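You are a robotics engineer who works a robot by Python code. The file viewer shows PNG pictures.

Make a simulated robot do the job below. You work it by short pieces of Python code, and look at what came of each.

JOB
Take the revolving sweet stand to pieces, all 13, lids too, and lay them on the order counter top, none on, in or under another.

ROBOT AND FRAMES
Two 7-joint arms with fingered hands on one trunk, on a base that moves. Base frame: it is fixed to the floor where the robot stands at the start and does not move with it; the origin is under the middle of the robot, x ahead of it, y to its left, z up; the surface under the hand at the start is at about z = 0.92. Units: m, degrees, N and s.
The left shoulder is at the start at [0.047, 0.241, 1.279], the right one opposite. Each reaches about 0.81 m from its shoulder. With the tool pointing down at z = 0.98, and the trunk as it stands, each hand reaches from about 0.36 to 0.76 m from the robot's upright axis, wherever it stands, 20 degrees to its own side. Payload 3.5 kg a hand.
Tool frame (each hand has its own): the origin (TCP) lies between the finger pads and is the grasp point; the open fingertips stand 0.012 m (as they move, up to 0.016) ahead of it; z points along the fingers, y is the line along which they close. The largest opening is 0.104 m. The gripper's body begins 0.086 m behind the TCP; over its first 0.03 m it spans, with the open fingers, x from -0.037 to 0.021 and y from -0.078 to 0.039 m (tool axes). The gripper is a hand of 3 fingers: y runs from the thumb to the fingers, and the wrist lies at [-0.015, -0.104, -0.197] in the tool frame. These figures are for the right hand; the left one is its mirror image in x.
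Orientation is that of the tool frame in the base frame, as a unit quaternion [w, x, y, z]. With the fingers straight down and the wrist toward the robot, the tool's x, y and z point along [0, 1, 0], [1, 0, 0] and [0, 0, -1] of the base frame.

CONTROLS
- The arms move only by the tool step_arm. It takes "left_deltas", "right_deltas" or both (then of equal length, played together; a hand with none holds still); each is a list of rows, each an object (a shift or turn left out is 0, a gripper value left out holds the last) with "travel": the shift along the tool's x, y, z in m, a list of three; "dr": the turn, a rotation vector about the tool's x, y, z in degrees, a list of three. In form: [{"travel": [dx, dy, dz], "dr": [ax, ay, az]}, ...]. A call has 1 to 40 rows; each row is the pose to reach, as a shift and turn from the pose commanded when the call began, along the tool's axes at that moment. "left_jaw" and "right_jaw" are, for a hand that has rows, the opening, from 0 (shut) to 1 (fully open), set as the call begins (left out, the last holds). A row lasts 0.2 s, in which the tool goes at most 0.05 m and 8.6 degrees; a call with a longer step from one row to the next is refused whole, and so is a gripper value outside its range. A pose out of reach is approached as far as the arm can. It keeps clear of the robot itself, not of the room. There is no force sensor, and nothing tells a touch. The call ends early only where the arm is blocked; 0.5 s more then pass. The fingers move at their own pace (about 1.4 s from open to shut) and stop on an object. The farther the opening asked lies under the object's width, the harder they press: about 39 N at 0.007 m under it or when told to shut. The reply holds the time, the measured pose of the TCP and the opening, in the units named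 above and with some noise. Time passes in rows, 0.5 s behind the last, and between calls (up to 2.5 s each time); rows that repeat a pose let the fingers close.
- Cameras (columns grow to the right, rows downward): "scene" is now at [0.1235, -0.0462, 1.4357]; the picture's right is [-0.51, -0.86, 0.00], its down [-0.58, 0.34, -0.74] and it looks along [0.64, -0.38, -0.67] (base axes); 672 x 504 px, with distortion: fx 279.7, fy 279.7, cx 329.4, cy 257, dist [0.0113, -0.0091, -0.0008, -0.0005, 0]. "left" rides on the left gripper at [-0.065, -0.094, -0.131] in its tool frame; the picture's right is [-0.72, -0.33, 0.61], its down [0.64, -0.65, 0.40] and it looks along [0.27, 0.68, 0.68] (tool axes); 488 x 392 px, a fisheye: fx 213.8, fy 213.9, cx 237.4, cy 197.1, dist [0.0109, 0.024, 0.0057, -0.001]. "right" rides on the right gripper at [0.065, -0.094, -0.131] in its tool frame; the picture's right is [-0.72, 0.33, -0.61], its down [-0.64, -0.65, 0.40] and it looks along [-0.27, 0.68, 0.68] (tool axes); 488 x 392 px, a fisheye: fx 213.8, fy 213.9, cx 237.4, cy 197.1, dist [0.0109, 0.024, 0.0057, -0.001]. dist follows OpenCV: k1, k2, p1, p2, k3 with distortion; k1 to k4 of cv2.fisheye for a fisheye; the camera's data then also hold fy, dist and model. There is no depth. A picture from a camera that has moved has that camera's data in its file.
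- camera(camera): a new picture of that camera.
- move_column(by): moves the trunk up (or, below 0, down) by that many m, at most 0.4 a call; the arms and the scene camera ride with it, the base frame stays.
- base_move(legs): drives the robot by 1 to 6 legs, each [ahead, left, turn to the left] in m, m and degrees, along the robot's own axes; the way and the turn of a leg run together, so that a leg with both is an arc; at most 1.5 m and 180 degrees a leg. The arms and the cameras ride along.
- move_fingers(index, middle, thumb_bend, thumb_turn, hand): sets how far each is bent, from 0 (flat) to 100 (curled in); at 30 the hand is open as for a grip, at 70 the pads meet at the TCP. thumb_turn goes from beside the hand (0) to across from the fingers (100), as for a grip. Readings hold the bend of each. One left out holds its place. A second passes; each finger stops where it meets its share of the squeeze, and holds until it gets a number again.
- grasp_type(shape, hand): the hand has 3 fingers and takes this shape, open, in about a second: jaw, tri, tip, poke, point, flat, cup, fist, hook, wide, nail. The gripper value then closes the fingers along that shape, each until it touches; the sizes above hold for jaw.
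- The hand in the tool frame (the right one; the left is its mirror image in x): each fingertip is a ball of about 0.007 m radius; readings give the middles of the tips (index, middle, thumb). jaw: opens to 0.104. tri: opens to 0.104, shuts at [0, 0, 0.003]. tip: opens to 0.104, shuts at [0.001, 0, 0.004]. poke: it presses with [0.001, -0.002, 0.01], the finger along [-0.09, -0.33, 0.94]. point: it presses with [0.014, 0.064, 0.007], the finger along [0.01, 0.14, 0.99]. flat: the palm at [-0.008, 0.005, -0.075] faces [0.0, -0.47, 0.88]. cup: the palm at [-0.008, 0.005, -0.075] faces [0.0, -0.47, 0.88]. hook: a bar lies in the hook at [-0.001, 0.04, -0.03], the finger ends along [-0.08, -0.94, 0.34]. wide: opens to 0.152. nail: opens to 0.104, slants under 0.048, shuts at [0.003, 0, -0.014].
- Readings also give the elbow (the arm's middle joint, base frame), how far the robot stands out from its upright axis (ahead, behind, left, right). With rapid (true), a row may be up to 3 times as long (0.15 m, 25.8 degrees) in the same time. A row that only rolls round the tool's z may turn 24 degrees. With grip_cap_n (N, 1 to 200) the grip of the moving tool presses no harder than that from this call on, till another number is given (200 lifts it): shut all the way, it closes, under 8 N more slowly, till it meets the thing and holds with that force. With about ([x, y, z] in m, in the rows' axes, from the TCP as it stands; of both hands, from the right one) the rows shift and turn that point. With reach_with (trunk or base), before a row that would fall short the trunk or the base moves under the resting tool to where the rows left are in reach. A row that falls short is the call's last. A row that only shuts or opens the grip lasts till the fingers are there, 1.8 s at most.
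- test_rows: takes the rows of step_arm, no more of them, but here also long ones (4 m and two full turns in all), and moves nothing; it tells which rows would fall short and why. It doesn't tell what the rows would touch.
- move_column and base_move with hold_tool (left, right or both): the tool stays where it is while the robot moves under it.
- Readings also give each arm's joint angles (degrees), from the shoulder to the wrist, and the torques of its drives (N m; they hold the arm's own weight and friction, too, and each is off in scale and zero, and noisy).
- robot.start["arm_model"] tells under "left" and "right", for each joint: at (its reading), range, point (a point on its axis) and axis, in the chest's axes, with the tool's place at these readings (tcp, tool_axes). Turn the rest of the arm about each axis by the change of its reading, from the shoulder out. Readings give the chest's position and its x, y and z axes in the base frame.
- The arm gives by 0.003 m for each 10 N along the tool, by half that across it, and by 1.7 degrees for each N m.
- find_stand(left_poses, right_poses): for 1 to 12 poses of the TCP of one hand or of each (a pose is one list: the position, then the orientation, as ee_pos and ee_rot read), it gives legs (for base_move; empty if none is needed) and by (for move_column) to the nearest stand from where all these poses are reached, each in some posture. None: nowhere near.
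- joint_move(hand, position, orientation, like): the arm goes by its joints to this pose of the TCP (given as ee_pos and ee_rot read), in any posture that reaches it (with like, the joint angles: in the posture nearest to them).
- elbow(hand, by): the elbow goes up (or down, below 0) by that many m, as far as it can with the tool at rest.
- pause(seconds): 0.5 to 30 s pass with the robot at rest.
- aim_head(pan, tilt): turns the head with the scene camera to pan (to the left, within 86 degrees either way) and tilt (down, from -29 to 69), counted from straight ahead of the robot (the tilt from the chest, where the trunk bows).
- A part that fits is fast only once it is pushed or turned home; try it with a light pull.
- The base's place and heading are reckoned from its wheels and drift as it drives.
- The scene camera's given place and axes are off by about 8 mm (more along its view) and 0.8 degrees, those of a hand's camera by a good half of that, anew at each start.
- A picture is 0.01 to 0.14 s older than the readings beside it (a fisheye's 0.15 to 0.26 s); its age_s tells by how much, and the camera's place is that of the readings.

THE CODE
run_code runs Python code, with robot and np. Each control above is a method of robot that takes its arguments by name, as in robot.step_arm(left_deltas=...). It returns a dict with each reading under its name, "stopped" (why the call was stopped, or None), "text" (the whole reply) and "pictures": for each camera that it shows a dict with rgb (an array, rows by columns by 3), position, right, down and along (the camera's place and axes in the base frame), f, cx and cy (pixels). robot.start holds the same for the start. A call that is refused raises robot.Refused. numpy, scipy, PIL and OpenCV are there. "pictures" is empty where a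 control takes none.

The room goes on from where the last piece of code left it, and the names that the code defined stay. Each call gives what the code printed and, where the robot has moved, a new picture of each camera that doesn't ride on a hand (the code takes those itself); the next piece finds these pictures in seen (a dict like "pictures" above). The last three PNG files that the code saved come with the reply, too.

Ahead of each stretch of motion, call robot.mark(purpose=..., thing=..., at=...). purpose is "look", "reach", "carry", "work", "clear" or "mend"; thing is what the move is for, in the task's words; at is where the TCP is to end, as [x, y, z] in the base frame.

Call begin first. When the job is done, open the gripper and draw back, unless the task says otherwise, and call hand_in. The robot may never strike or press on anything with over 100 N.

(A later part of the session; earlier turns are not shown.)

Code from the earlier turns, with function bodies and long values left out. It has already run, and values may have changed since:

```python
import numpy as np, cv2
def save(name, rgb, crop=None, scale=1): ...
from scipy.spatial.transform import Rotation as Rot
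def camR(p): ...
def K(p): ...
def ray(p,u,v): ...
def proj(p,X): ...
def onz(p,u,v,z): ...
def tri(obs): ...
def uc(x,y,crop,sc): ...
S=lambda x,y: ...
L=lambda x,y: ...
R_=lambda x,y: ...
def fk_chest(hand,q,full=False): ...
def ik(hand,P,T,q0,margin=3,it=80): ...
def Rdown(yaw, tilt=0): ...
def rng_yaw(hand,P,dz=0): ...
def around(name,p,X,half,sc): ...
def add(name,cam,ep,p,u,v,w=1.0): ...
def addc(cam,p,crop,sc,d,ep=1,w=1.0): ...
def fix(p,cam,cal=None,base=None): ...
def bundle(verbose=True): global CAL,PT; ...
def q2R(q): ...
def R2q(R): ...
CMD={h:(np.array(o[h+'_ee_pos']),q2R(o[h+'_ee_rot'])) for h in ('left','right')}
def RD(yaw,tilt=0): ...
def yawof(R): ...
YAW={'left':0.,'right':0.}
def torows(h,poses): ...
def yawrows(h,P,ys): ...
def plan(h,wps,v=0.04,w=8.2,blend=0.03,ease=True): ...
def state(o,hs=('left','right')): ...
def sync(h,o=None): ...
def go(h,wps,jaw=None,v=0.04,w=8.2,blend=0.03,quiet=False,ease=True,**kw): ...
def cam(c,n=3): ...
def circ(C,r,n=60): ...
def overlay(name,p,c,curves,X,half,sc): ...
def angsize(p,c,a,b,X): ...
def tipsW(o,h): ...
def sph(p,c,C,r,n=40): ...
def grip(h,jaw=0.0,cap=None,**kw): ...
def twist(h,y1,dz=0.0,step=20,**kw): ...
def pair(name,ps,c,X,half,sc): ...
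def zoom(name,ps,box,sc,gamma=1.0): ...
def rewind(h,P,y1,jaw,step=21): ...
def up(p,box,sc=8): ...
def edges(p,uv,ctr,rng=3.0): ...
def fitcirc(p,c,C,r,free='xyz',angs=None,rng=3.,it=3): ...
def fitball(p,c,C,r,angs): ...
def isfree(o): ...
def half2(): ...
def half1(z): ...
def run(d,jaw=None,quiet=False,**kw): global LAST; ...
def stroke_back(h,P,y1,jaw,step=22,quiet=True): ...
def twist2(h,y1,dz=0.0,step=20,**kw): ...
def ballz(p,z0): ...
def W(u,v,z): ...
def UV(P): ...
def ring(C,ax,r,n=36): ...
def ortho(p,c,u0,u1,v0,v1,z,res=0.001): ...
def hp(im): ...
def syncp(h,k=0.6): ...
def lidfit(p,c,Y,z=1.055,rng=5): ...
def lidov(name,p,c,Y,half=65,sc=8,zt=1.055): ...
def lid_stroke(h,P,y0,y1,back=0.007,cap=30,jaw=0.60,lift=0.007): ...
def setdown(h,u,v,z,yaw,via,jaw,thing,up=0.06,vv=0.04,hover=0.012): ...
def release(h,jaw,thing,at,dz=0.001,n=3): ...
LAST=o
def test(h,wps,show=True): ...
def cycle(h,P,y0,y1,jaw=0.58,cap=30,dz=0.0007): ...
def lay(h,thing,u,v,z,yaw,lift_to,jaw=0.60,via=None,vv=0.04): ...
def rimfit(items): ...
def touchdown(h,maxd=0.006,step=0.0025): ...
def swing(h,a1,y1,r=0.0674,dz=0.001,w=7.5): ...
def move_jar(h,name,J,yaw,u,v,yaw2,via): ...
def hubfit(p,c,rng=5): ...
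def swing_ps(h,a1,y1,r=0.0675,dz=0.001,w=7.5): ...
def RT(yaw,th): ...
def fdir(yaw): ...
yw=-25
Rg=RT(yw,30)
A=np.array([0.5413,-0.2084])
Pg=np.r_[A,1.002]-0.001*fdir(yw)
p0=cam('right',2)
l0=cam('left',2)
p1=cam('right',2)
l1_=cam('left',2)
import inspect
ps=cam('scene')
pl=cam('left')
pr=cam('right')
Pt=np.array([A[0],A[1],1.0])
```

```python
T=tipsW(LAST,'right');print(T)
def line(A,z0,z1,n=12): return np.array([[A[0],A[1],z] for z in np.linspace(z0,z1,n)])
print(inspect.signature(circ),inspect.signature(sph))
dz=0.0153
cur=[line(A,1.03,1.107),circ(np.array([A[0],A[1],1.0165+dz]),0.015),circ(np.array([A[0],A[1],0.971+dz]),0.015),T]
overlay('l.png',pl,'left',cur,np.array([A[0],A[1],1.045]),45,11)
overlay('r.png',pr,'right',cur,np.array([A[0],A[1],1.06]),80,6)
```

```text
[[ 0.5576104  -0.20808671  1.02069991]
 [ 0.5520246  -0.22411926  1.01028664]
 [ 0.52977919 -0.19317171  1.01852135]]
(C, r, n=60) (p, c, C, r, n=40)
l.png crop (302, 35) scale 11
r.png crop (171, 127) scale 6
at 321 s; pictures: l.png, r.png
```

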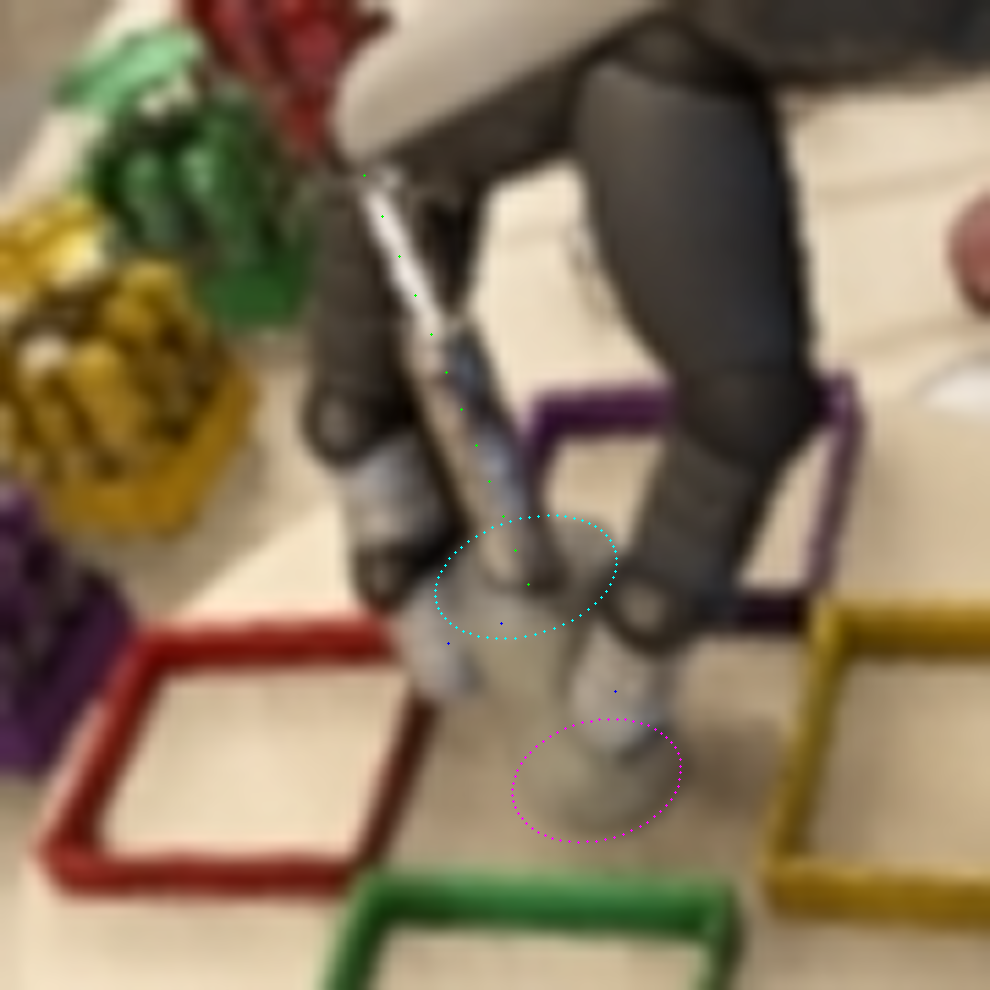

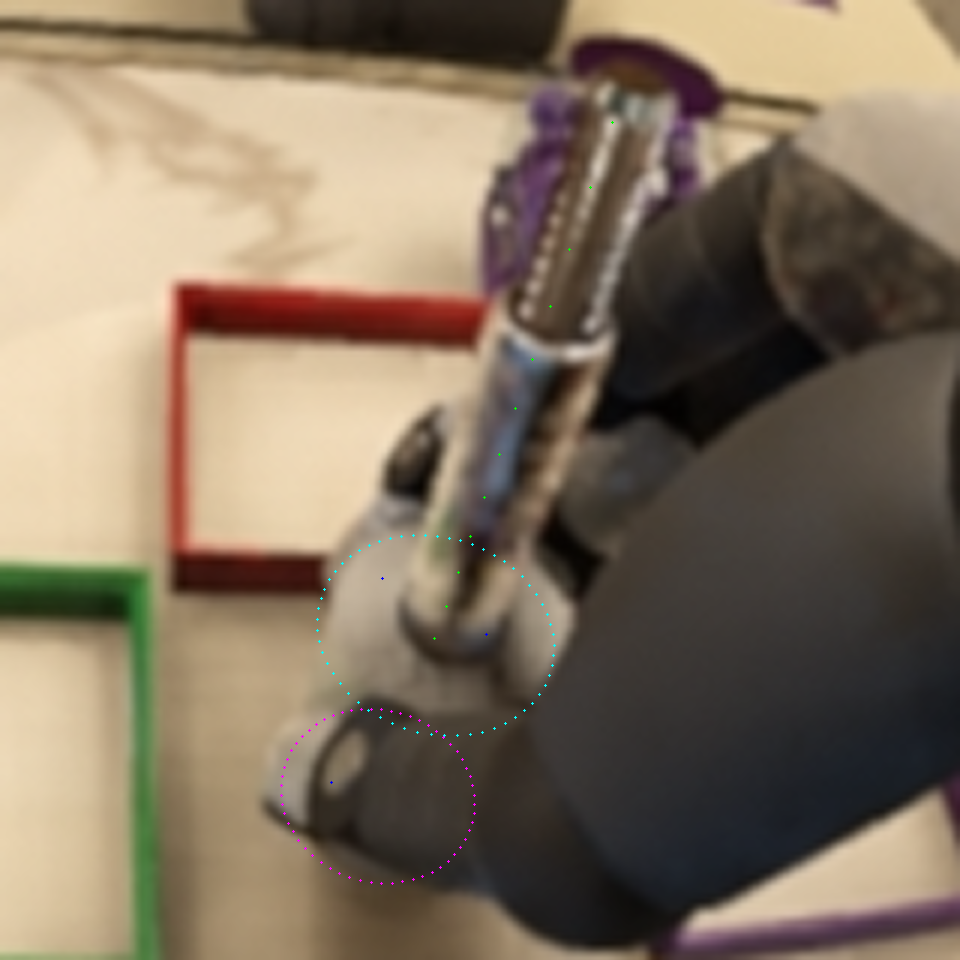

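```python
f=fdir(yw);print(f,Pg)
robot.mark(purpose='mend',thing='tray',at=[0.5415,-0.208,1.004])
P=np.array([0.5420,-0.2075,1.0045])
o=go('right',[(P,Rg)],v=0.01)
print(o['right_fingertips'],o['right_joint torques'])
o=grip('right',0.36)
o=grip('right',0.36)
print(o['right_fingertips'],o['right_joint torques'])
pr=cam('right');pl=cam('left')
T=tipsW(LAST,'right')
cur=[line(A,1.0165,1.107),circ(np.array([A[0],A[1],1.0165]),0.015),circ(np.array([A[0],A[1],0.971]),0.015),T]
overlay('l.png',pl,'left',cur,np.array([A[0],A[1],1.045]),45,11)
overlay('r.png',pr,'right',cur,np.array([A[0],A[1],1.06]),80,6)
```

```text
[0.60876143 0.79335334 0.        ] [ 0.54069124 -0.20919335  1.002     ]
t 321.8 rows 3
right pos [ 0.544  -0.2044  1.003 ] yaw -24.7 err mm [ 2.   3.1 -1.5] rot err [ 0.  -0.1  0.3] w 0.0171 bend [67.0, 62.0, 62.0, 100.0] 
   q [72.7, 23.5, -91.5, 112.1, 22.1, -81.8, 128.3] tau [12.88, 2.42, 5.36, 0.46, -0.93, -0.85, 0.1] 
   tips [[0.007, 0.0119, 0.003], [-0.012, 0.0181, 0.0035], [-0.0001, -0.018, 0.0025]]
{"right joints allow a turn about the tool's z of": [80.0, -360.0]}
[[0.007, 0.0119, 0.003], [-0.012, 0.0181, 0.0035], [-0.0001, -0.018, 0.0025]] [12.88, 2.42, 5.36, 0.46, -0.93, -0.85, 0.1]
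t 323.0 rows 1
right pos [ 0.5435 -0.2067  1.0049] yaw -24.9 err mm [1.5 0.8 0.4] rot err [-0.  -0.1  0.1] w 0.0392 bend [56.0, 55.0, 55.0, 100.0] 
   q [72.7, 23.8, -91.4, 112.4, 22.1, -81.9, 128.4] tau [12.39, 0.2, 5.11, 1.68, -0.67, 0.1, 0.04] 
   tips [[0.0063, 0.0256, 0.0037], [-0.0117, 0.026, 0.004], [0.0, -0.0276, 0.0019]]
{"right joints allow a turn about the tool's z of": [80.0, -360.0]}
t 323.3 rows 1
right pos [ 0.5435 -0.2067  1.0049] yaw -24.9 err mm [1.5 0.8 0.4] rot err [-0.  -0.1  0.1] w 0.0394 bend [56.0, 55.0, 54.0, 100.0] 
   q [72.7, 23.8, -91.4, 112.4, 22.1, -81.9, 128.4] tau [12.2, 0.0, 5.08, 1.66, -0.7, 0.07, 0.1] 
   tips [[0.0063, 0.0256, 0.0037], [-0.0117, 0.026, 0.004], [-0.0003, -0.0271, 0.0023]]
{"right joints allow a turn about the tool's z of": [80.0, -360.0]}
[[0.0063, 0.0256, 0.0037], [-0.0117, 0.026, 0.004], [-0.0003, -0.0271, 0.0023]] [12.2, 0.0, 5.08, 1.66, -0.7, 0.07, 0.1]
l.png crop (301, 35) scale 11
r.png crop (174, 112) scale 6
at 323 s; pictures: scene, l.png, r.png
```

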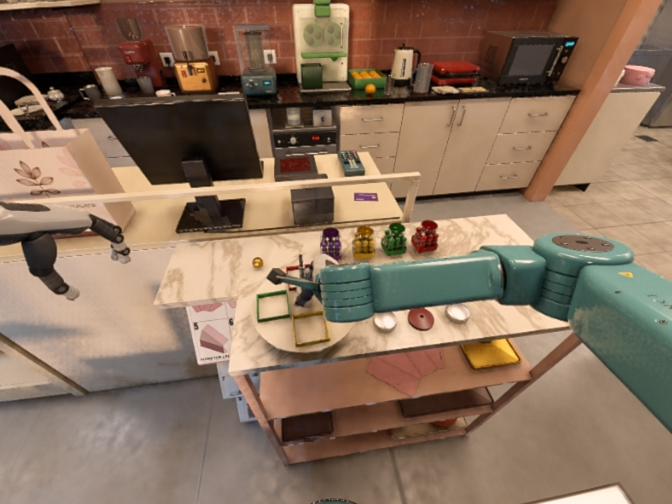

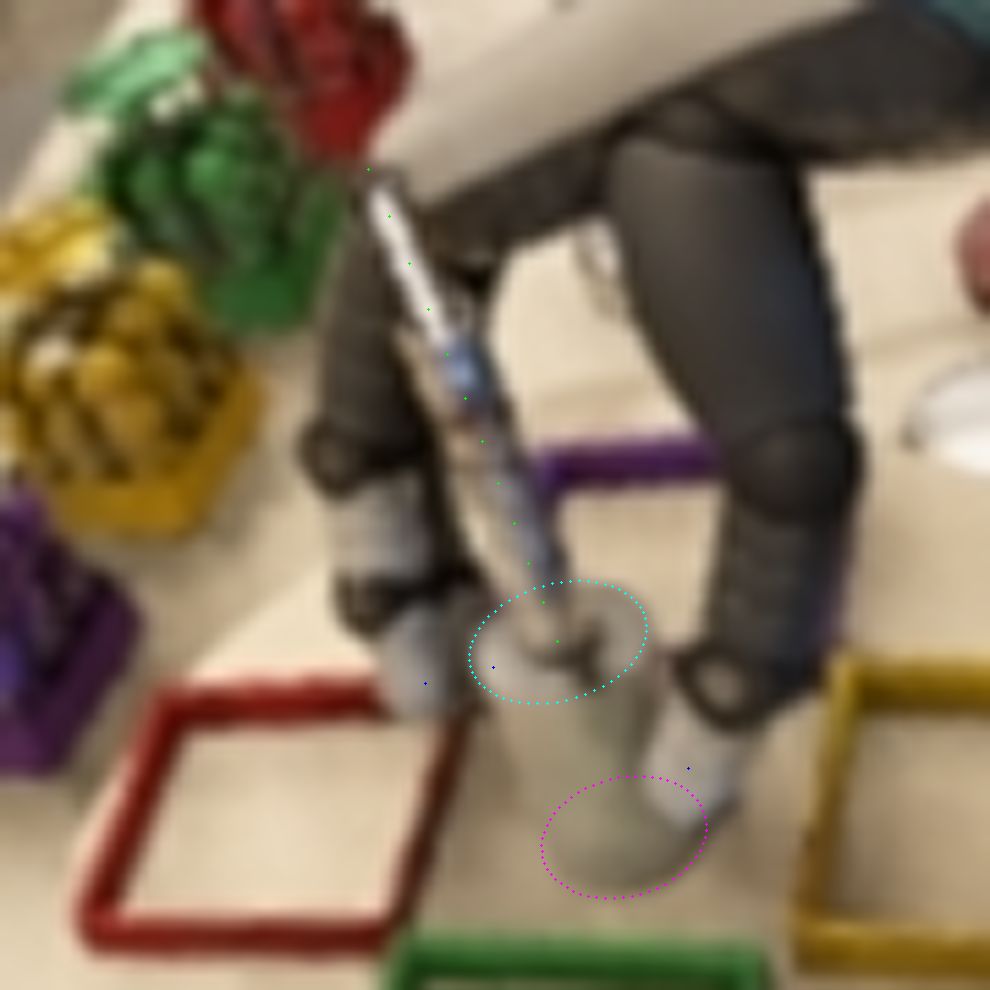

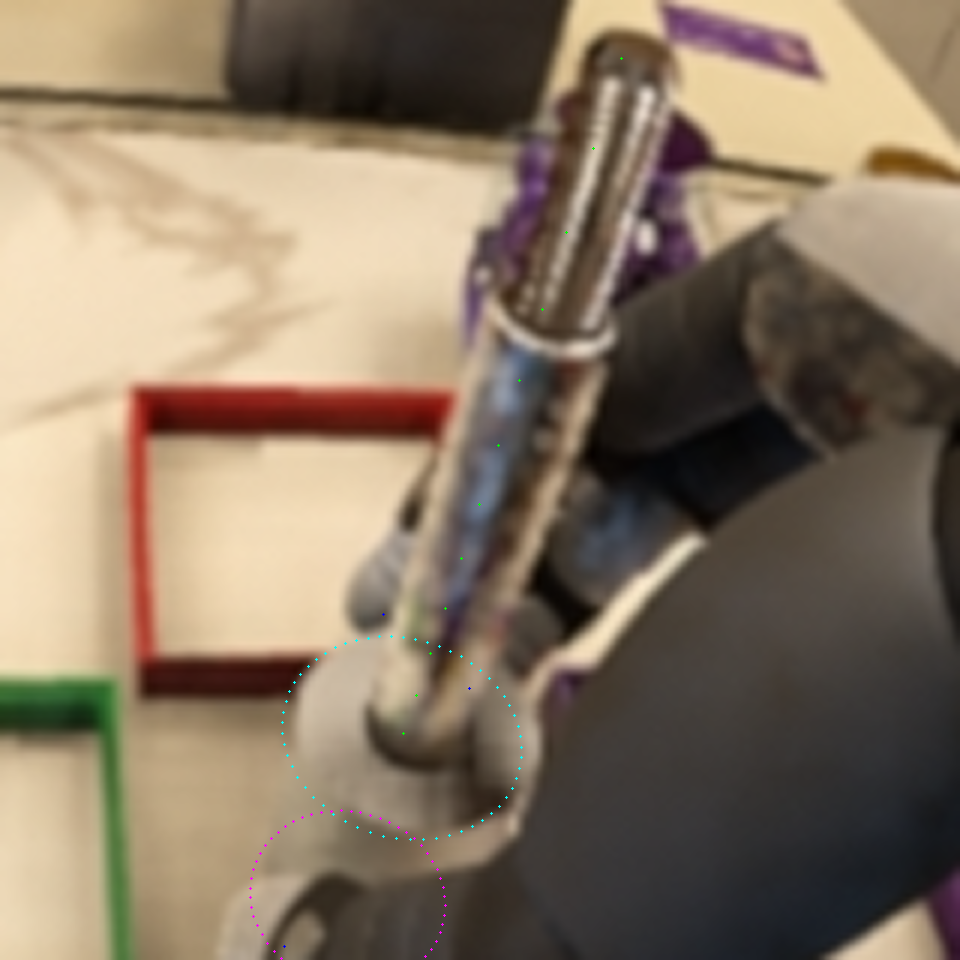

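```python
def jac(h,q,o):
    M=robot.start['arm_model'][h];R=np.eye(3);t=np.zeros(3);ax=[];pt=[]
    for i in range(7):
        a=R@np.array(M['axis'][i]);p=R@np.array(M['point'][i])+t;ax.append(a);pt.append(p)
        Ri=Rot.from_rotvec(a/np.linalg.norm(a)*np.radians(q[i]-M['at'][i])).as_matrix()
        R=Ri@R;t=Ri@(t-p)+p
    tcp=R@np.array(M['tcp'])+t;C=np.array(o['chest axes']).T
    J=np.array([C@np.cross(a,tcp-p) for a,p in zip(ax,pt)]);Jw=np.array([C@a for a in ax])
    return J,Jw,C@tcp+o['chest position']
J,Jw,tcp=jac('right',[72.7,23.8,-91.4,112.4,22.1,-81.9,128.4],LAST);print(tcp);print(J.round(3))
T1=np.array([15.19,2.19,6.57,1.89,-0.9,-1.21,0.09]);T2=np.array([12.88,2.42,5.36,0.46,-0.93,-0.85,0.1]);T3=np.array([12.3,0.1,5.1,1.67,-0.68,0.08,0.07])
g=np.array([f[1],-f[0],0])
for Tq in (T1,T2):
    F=-np.linalg.lstsq(J,Tq-T3,rcond=None)[0];print('force on hand f,y,z',F@f,F@g,F[2],'res',(J@-F-(Tq-T3)).round(2))
q=fix(pr,'right')
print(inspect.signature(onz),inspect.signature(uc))
for (x,y,z) in [(418,732,1.0165),(556,322,1.083),(630,62,1.107)]:
    X=onz(q,uc(x,y,(174,112),6),z) if len(inspect.signature(onz).parameters)==3 else onz(q,*uc(x,y,(174,112),6),z)
    X=np.ravel(X);d=X-np.array(LAST['right_ee_pos']);print(X.round(4),(d@f*1000).round(1),(d@g*1000).round(1))
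```

```text
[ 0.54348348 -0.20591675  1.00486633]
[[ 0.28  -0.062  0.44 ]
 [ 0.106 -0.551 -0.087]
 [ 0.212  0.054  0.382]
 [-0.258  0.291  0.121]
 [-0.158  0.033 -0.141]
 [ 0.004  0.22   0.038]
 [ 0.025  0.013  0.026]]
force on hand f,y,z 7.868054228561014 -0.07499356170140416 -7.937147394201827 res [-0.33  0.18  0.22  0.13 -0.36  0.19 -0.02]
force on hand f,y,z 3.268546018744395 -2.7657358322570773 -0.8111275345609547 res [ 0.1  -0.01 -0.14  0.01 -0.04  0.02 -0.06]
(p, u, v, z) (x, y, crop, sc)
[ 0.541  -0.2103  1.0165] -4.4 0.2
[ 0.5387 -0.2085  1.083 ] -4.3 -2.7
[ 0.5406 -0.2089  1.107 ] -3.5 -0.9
at 323 s; pictures: none, as the robot has not moved
```

```python
robot.mark(purpose='mend',thing='tray',at=[0.54,-0.2113,1.003])
o=go('right',[(np.array([0.5393,-0.2116,1.003]),Rg)],v=0.01,jaw=0.31)
o=grip('right',0.235,cap=26)
o=grip('right',0.235,cap=26)
pr=cam('right')
A2=np.array([0.5409,-0.2101])
T=tipsW(LAST,'right')
cur=[line(A2,1.0165,1.107),circ(np.array([A2[0],A2[1],1.0165]),0.015),circ(np.array([A2[0],A2[1],0.971]),0.015),T]
overlay('r.png',pr,'right',cur,np.array([A[0],A[1],1.06]),80,6)
```

```text
t 324.0 rows 1
right pos [ 0.5393 -0.2095  1.0023] yaw -24.8 err mm [ 0.   2.1 -0.7] rot err [-0.1 -0.   0.2] w 0.0338 bend [60.0, 59.0, 58.0, 100.0] 
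   q [72.5, 24.6, -91.5, 113.3, 21.8, -82.0, 128.5] tau [12.66, 0.21, 5.01, 1.07, -0.99, -0.24, 0.1] 
   tips [[0.0063, 0.0213, 0.0029], [-0.011, 0.0212, 0.0028], [0.0005, -0.0211, 0.0015]]
{"right joints allow a turn about the tool's z of": [80.0, -360.0]}
t 324.9 rows 1
right pos [ 0.5401 -0.2083  1.0038] yaw -24.8 err mm [0.8 3.3 0.8] rot err [-0.  -0.1  0.2] w 0.0237 bend [62.0, 62.0, 61.0, 100.0] 
   q [72.5, 24.5, -91.5, 113.3, 21.8, -82.0, 128.5] tau [12.72, 1.57, 4.99, 0.73, -0.79, -0.42, 0.14] 
   tips [[0.0061, 0.0183, 0.0034], [-0.0115, 0.0195, 0.003], [0.0004, -0.018, 0.002]]
{"right joints allow a turn about the tool's z of": [80.0, -360.0]}
t 325.6 rows 1
right pos [ 0.5402 -0.2103  1.0028] yaw -25.0 err mm [ 0.9  1.3 -0.2] rot err [ 0.  -0.1 -0. ] w 0.0259 bend [61.0, 61.0, 60.0, 100.0] 
   q [72.5, 24.6, -91.5, 113.4, 21.8, -82.1, 128.5] tau [13.07, 1.27, 4.88, 0.76, -0.86, -0.42, 0.13] 
   tips [[0.0064, 0.0192, 0.0038], [-0.0115, 0.0195, 0.003], [0.0012, -0.0203, 0.0022]]
{"right joints allow a turn about the tool's z of": [80.0, -360.0]}
r.png crop (169, 106) scale 6
at 326 s; pictures: scene, r.png
```

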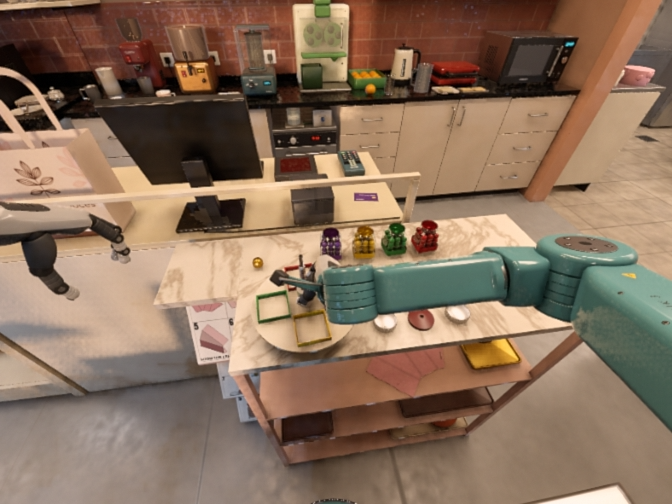

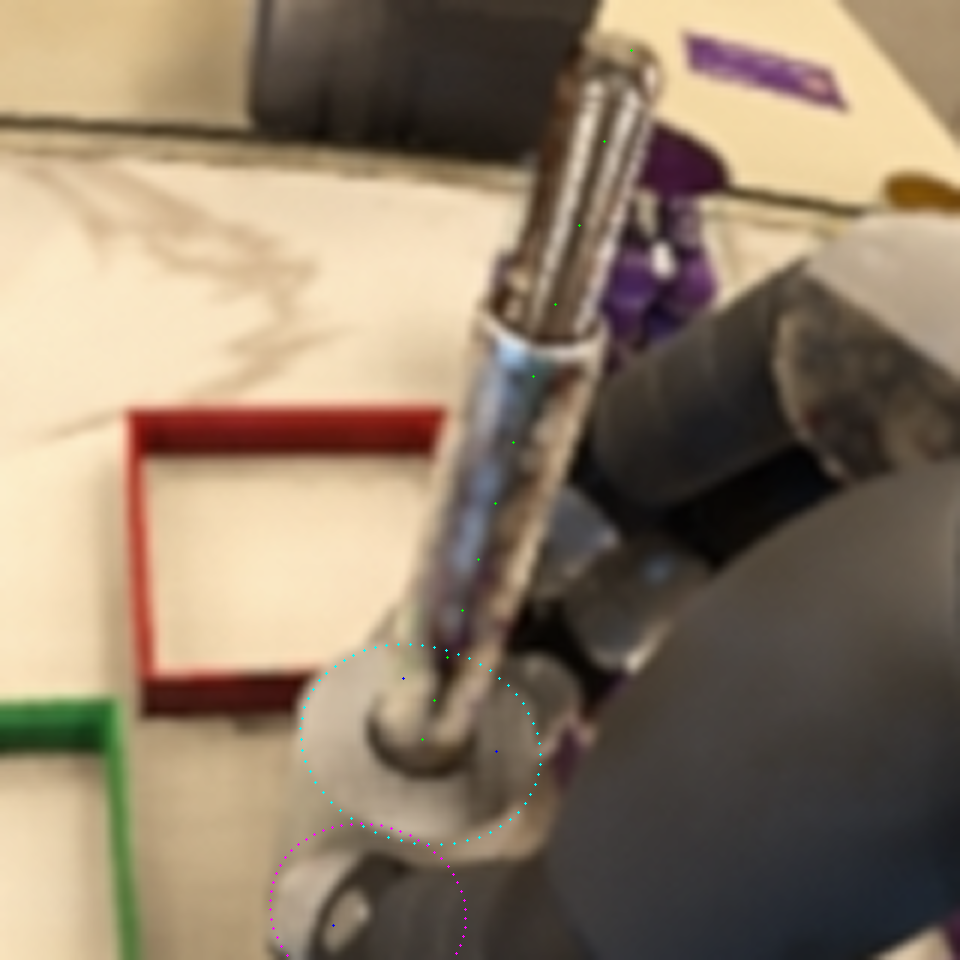

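```python
def avg(h,n=12):
    os_=[robot.camera(camera=h) for i in range(n)]
    if h+'_fingertips' not in os_[0]: print(list(os_[0]));return None
    r={k:np.mean([o[h+'_'+k] for o in os_],0) for k in('ee_pos','fingertips','width','joint torques','joint angles')}
    print('pos',r['ee_pos'].round(4),'err',((r['ee_pos']-CMD[h][0])*1000).round(1),'w',round(r['width'],4),'sd',np.std([o[h+'_width'] for o in os_]).round(4),'\n tips',(r['fingertips']*1000).round(1).tolist(),'\n tau',r['joint torques'].round(2),'t',os_[-1]['time'])
    return r
r0=avg('right')
```

```text
['stopped', 'text', 'taken', 'pictures']
at 326 s; pictures: none, as the robot has not moved
```

```python
o=grip('right',0.2,cap=200)
robot.mark(purpose='carry',thing='tray',at=[0.54,-0.2108,1.19])
P=np.array([0.5397,-0.2111,1.035])
o=go('right',[(P,Rg)],v=0.012)
pr=cam('right');pl=cam('left')
dz=o['right_ee_pos'][2]-1.003
T=tipsW(LAST,'right')
cur=[line(A2,1.0165+dz,1.107),circ(np.array([A2[0],A2[1],1.0165+dz]),0.015),circ(np.array([A2[0],A2[1],0.971+dz]),0.015),T,circ(np.array([A2[0],A2[1],0.971+dz]),0.112,120)]
overlay('r.png',pr,'right',cur,np.array([A[0],A[1],1.06]),130,4)
overlay('l.png',pl,'left',cur,np.array([A[0],A[1],1.0]),90,6)
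```

```text
t 326.3 rows 1
right pos [ 0.5397 -0.209   1.0025] yaw -24.8 err mm [ 0.4  2.6 -0.5] rot err [-0.1  0.1  0.2] w 0.0234 bend [62.0, 62.0, 61.0, 100.0] 
   q [72.5, 24.5, -91.5, 113.3, 21.8, -82.0, 128.5] tau [12.76, 1.71, 5.27, 0.55, -0.95, -0.48, 0.08] 
   tips [[0.0064, 0.0169, 0.0034], [-0.0111, 0.0181, 0.0035], [0.001, -0.0185, 0.0026]]
{"right joints allow a turn about the tool's z of": [80.0, -360.0]}
t 327.6 rows 4
right pos [ 0.5401 -0.2088  1.0353] yaw -24.9 err mm [0.4 2.3 0.3] rot err [-0.2  0.   0.1] w 0.0235 bend [62.0, 62.0, 61.0, 100.0] 
   q [75.4, 24.7, -89.2, 115.3, 26.1, -84.7, 127.2] tau [14.75, 0.58, 6.81, 0.69, -1.88, -0.17, 0.24] 
   tips [[0.0051, 0.0177, 0.0037], [-0.0106, 0.0188, 0.0027], [0.0, -0.0205, 0.003]]
{"right joints allow a turn about the tool's z of": [80.0, -360.0]}
r.png crop (112, 89) scale 4
l.png crop (263, 9) scale 6
at 328 s; pictures: scene, r.png, l.png
```

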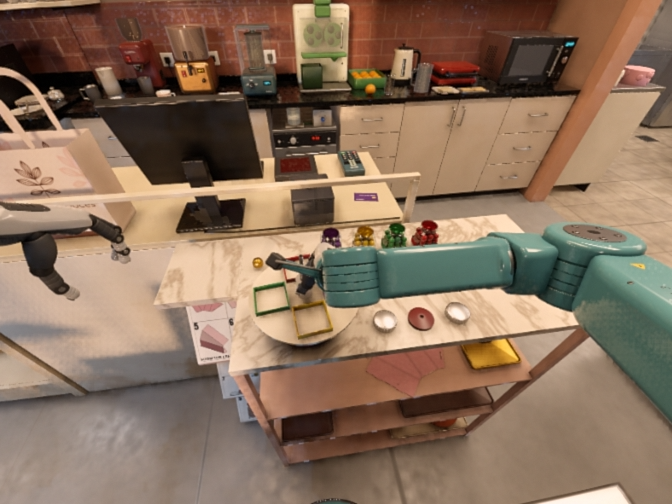

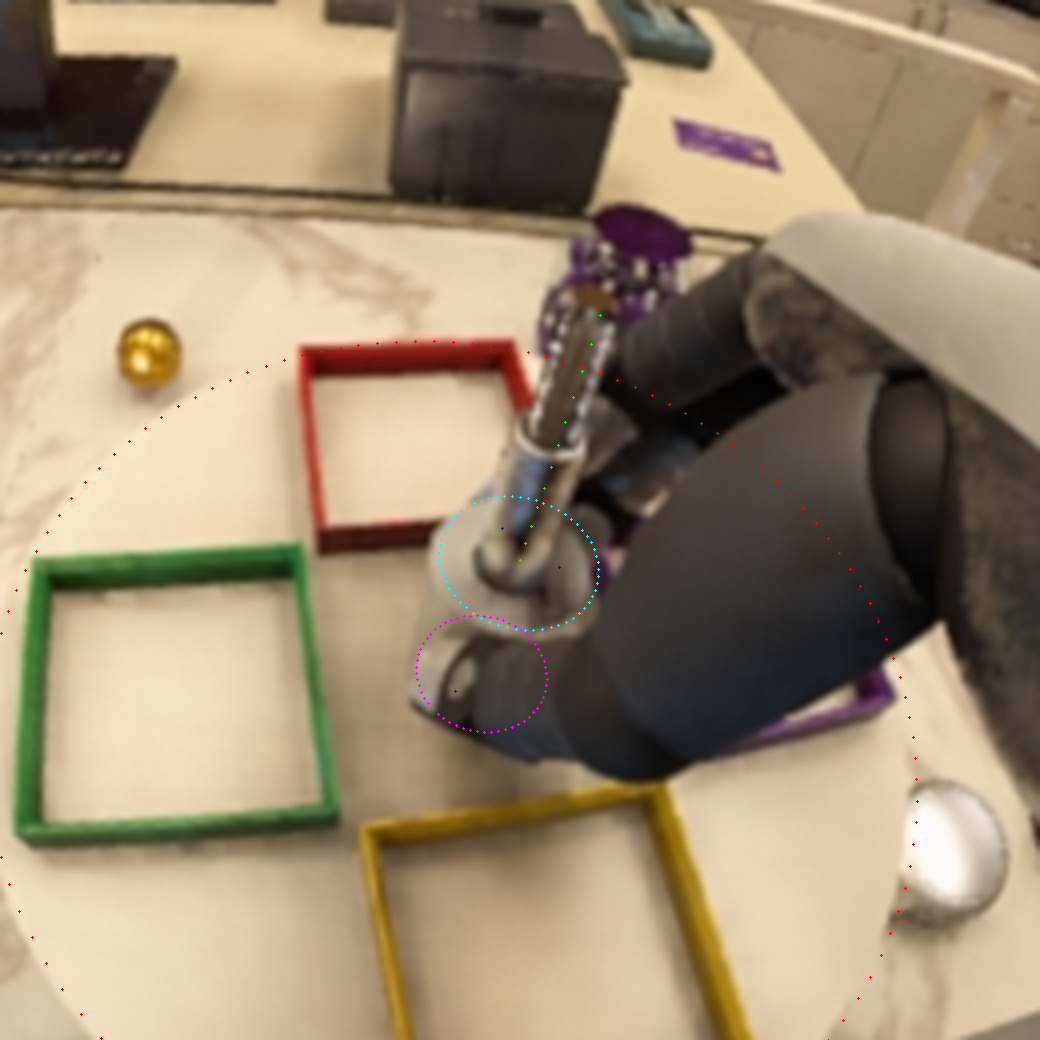

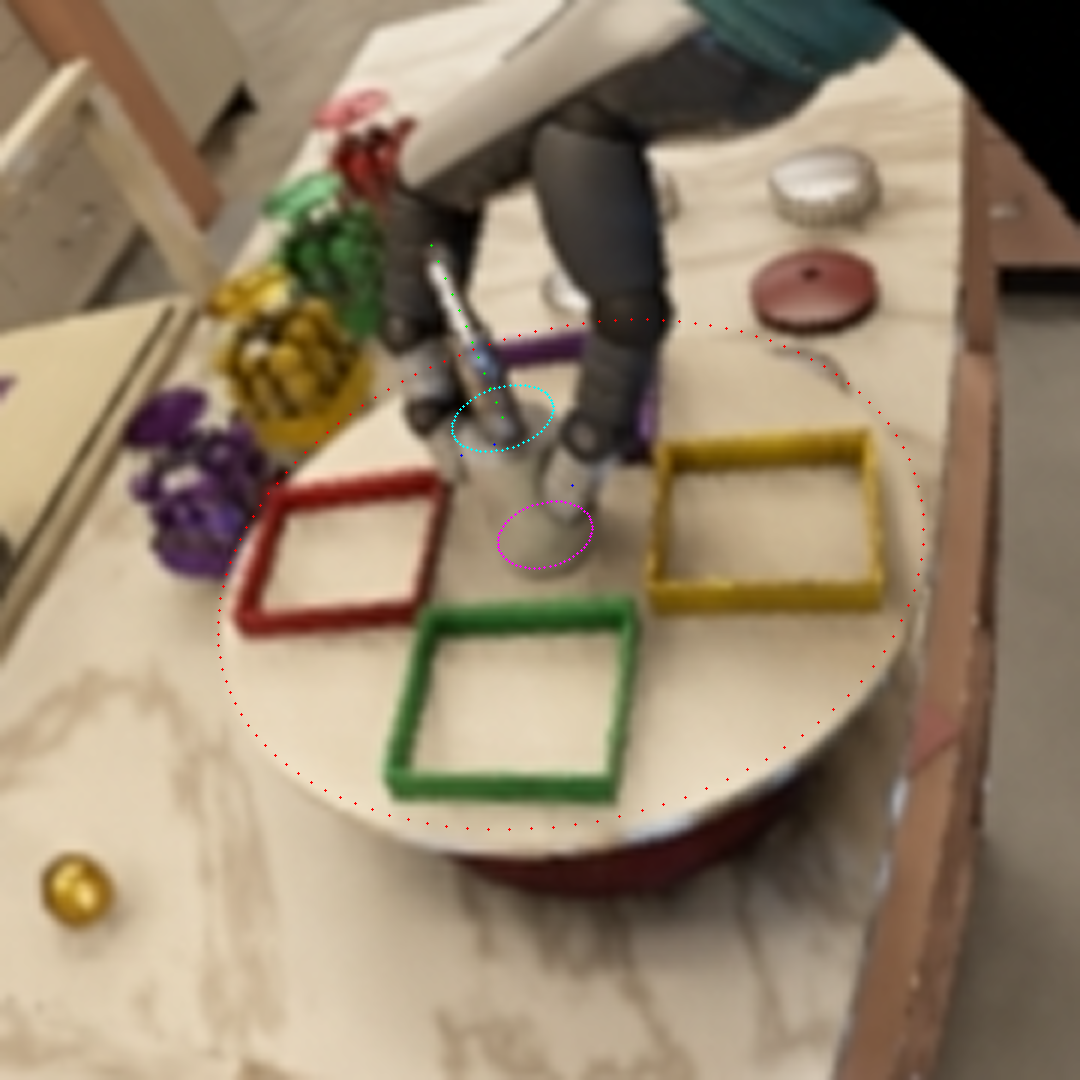

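```python
def look_tray(o,sc=4):
    global pr,pl
    pr=cam('right');pl=cam('left')
    Pm=np.array(o['right_ee_pos']);dz=Pm[2]-1.003;C=Pm[:2]+np.array([0.0003,-0.0005])
    cur=[line(A2,0.95,1.107),circ(np.array([*C,1.0165+dz]),0.015),circ(np.array([*C,0.971+dz]),0.015),tipsW(o,'right'),circ(np.array([*C,0.971+dz]),0.112,120)]
    overlay('r.png',pr,'right',cur,Pm+[0,0,0.02],130,4)
    save('l.png',pl['rgb'],(200,0,488,288),3.5)
o=go('right',[(np.array([0.5398,-0.2109,1.10]),Rg)],v=0.014)
look_tray(o)
```

```text
t 329.3 rows 6
right pos [ 0.5388 -0.2107  1.0983] yaw -24.9 err mm [-1.   0.2 -1.7] rot err [-0.1 -0.   0.1] w 0.0236 bend [62.0, 62.0, 61.0, 100.0] 
   q [81.5, 24.8, -83.1, 118.4, 35.0, -90.1, 124.5] tau [15.42, 1.15, 7.17, 0.26, -1.77, -0.28, 0.16] 
   tips [[0.0051, 0.0177, 0.0037], [-0.0113, 0.0182, 0.0024], [0.0009, -0.0192, 0.0027]]
{"right joints allow a turn about the tool's z of": [70.0, -360.0]}
r.png crop (111, 98) scale 4
at 329 s; pictures: scene, r.png, l.png
```

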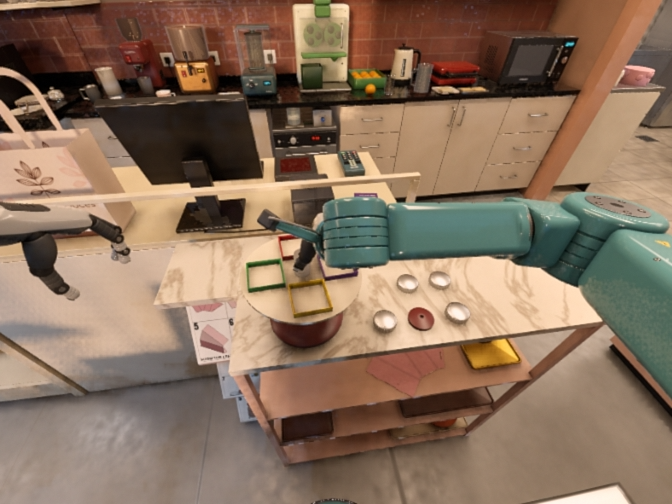

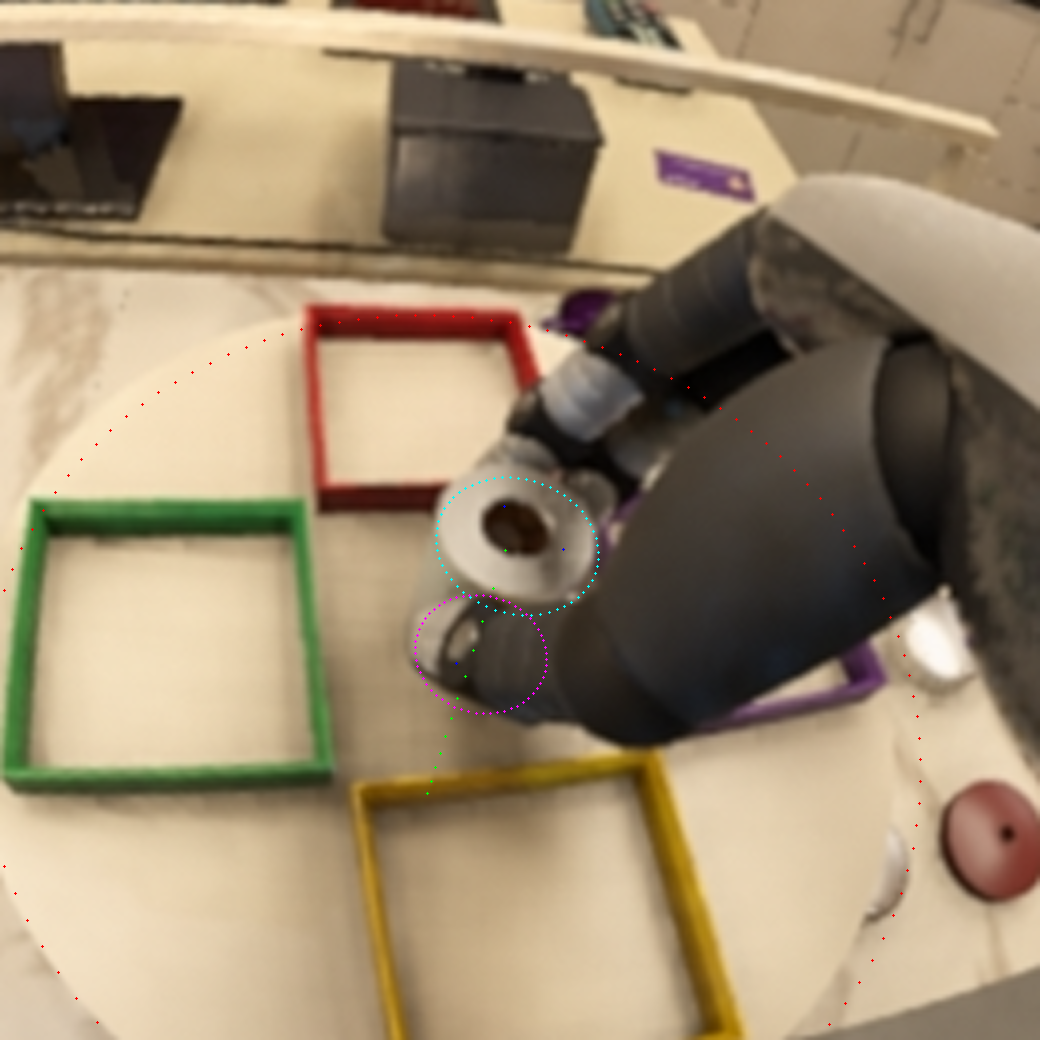

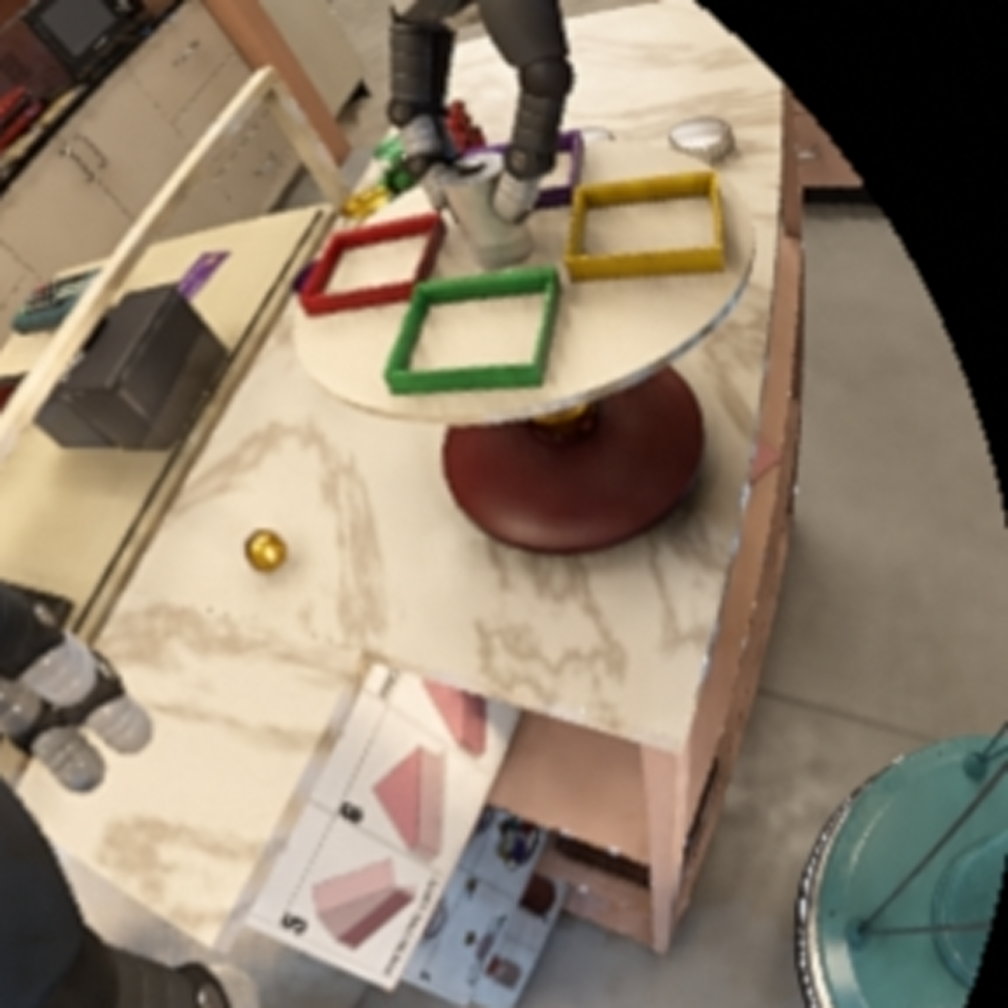

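```python
o=go('right',[(np.array([0.5402,-0.2105,1.18]),Rg)],v=0.015)
look_tray(o)
```

```text
t 331.2 rows 7
right pos [ 0.5416 -0.2109  1.1818] yaw -24.8 err mm [ 1.4 -0.4  1.8] rot err [-0.1 -0.   0.2] w 0.0222 bend [61.0, 61.0, 62.0, 100.0] 
   q [89.6, 23.4, -74.9, 117.5, 46.2, -96.0, 120.4] tau [14.41, 0.73, 6.56, 0.32, -1.28, 0.46, 0.18] 
   tips [[0.0056, 0.0188, 0.0041], [-0.0112, 0.0193, 0.0039], [0.0009, -0.0192, 0.0027]]
{"right joints allow a turn about the tool's z of": [70.0, -80.0]}
r.png crop (109, 96) scale 4
at 331 s; pictures: scene, r.png, l.png
```

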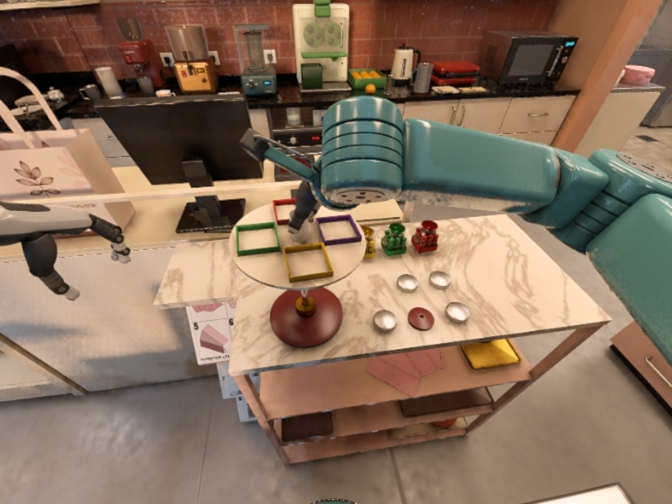

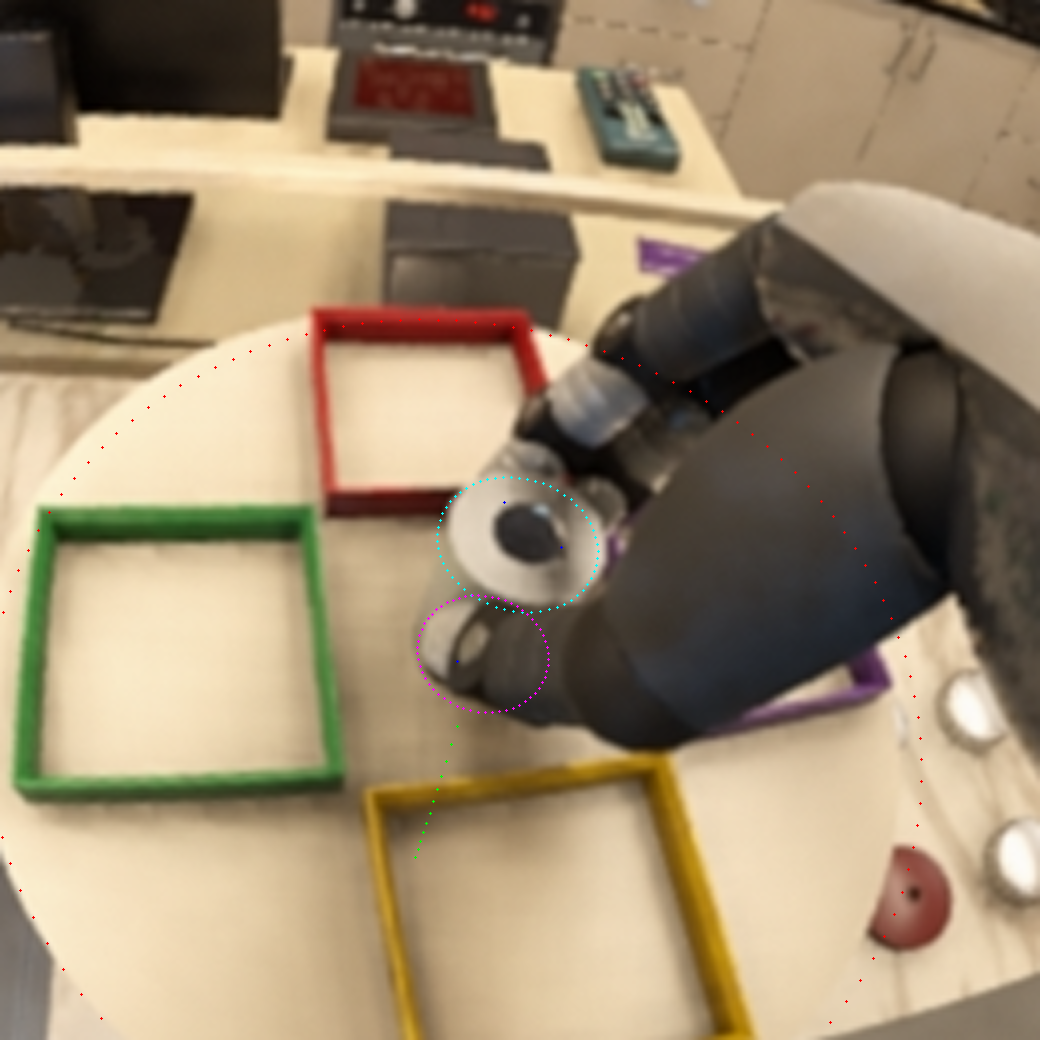

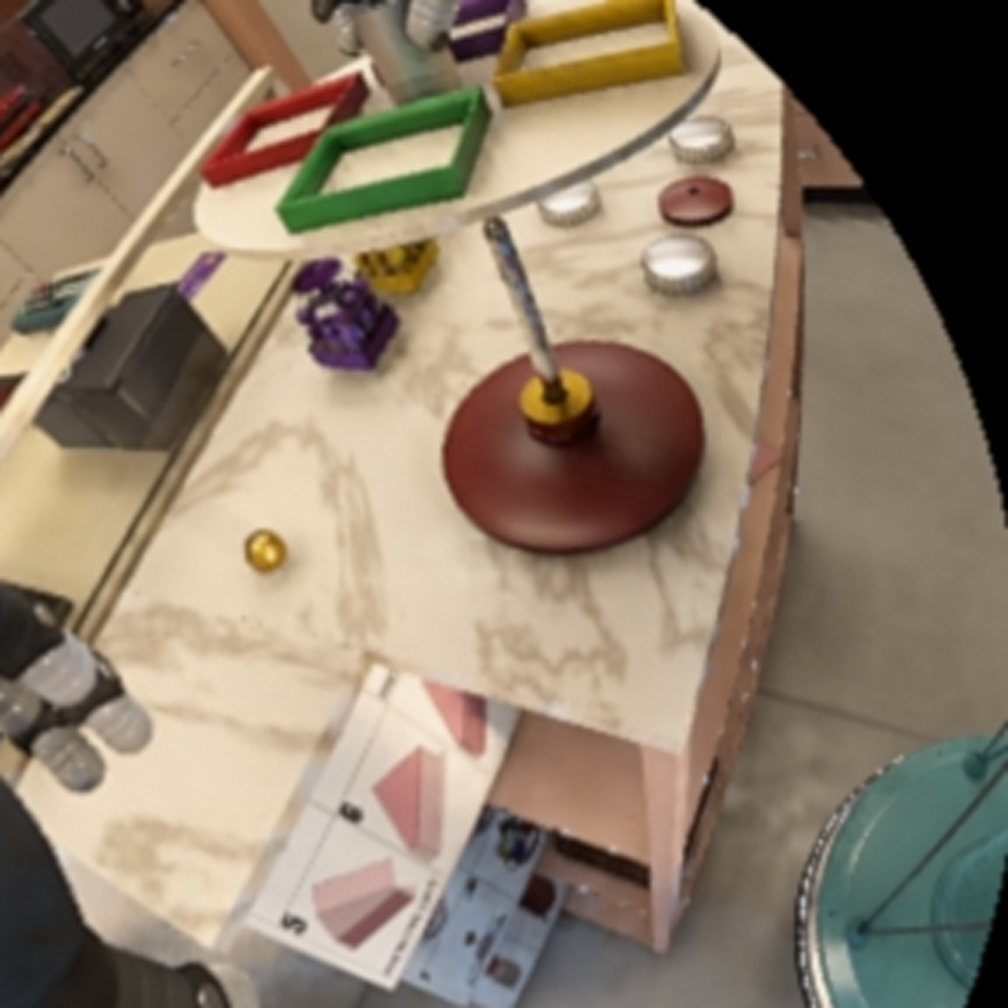

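```python
q=fix(pl,'left')
def on_axis(q,uv,A):
    zs=np.linspace(0.92,1.12,401);pp=proj(q,np.array([[A[0],A[1],z] for z in zs]));d=np.linalg.norm(pp-uv,axis=1);return zs[d.argmin()],d.min()
print(on_axis(q,uc(556,397,(200,0),3.5),A))
pl=cam('left',6);ps=cam('scene',6)
cur=[line(A,0.93,1.107,30),circ(np.array([*A[:2],0.9665]),0.019),circ(np.array([*A[:2],0.93]),0.075)]
overlay('l.png',pl,'left',cur,np.array([A[0],A[1],0.975]),42,12)
overlay('s.png',ps,'scene',cur,np.array([A[0],A[1],0.965]),42,12)
R2=RT(-40,30)
wps=[(W(0.31,0.105,1.18),RT(-29,30)),(W(0.5,0.115,1.075),RT(-35,30)),(W(0.675,0.16,1.03),R2),(W(0.675,0.16,0.956),R2)]
test('right',wps)
```

```text
(np.float64(0.9635), np.float64(0.42611637233469757))
l.png crop (314, 66) scale 12
s.png crop (263, 261) scale 12
8 every row is in reach
at 331 s; pictures: scene, l.png, s.png
```

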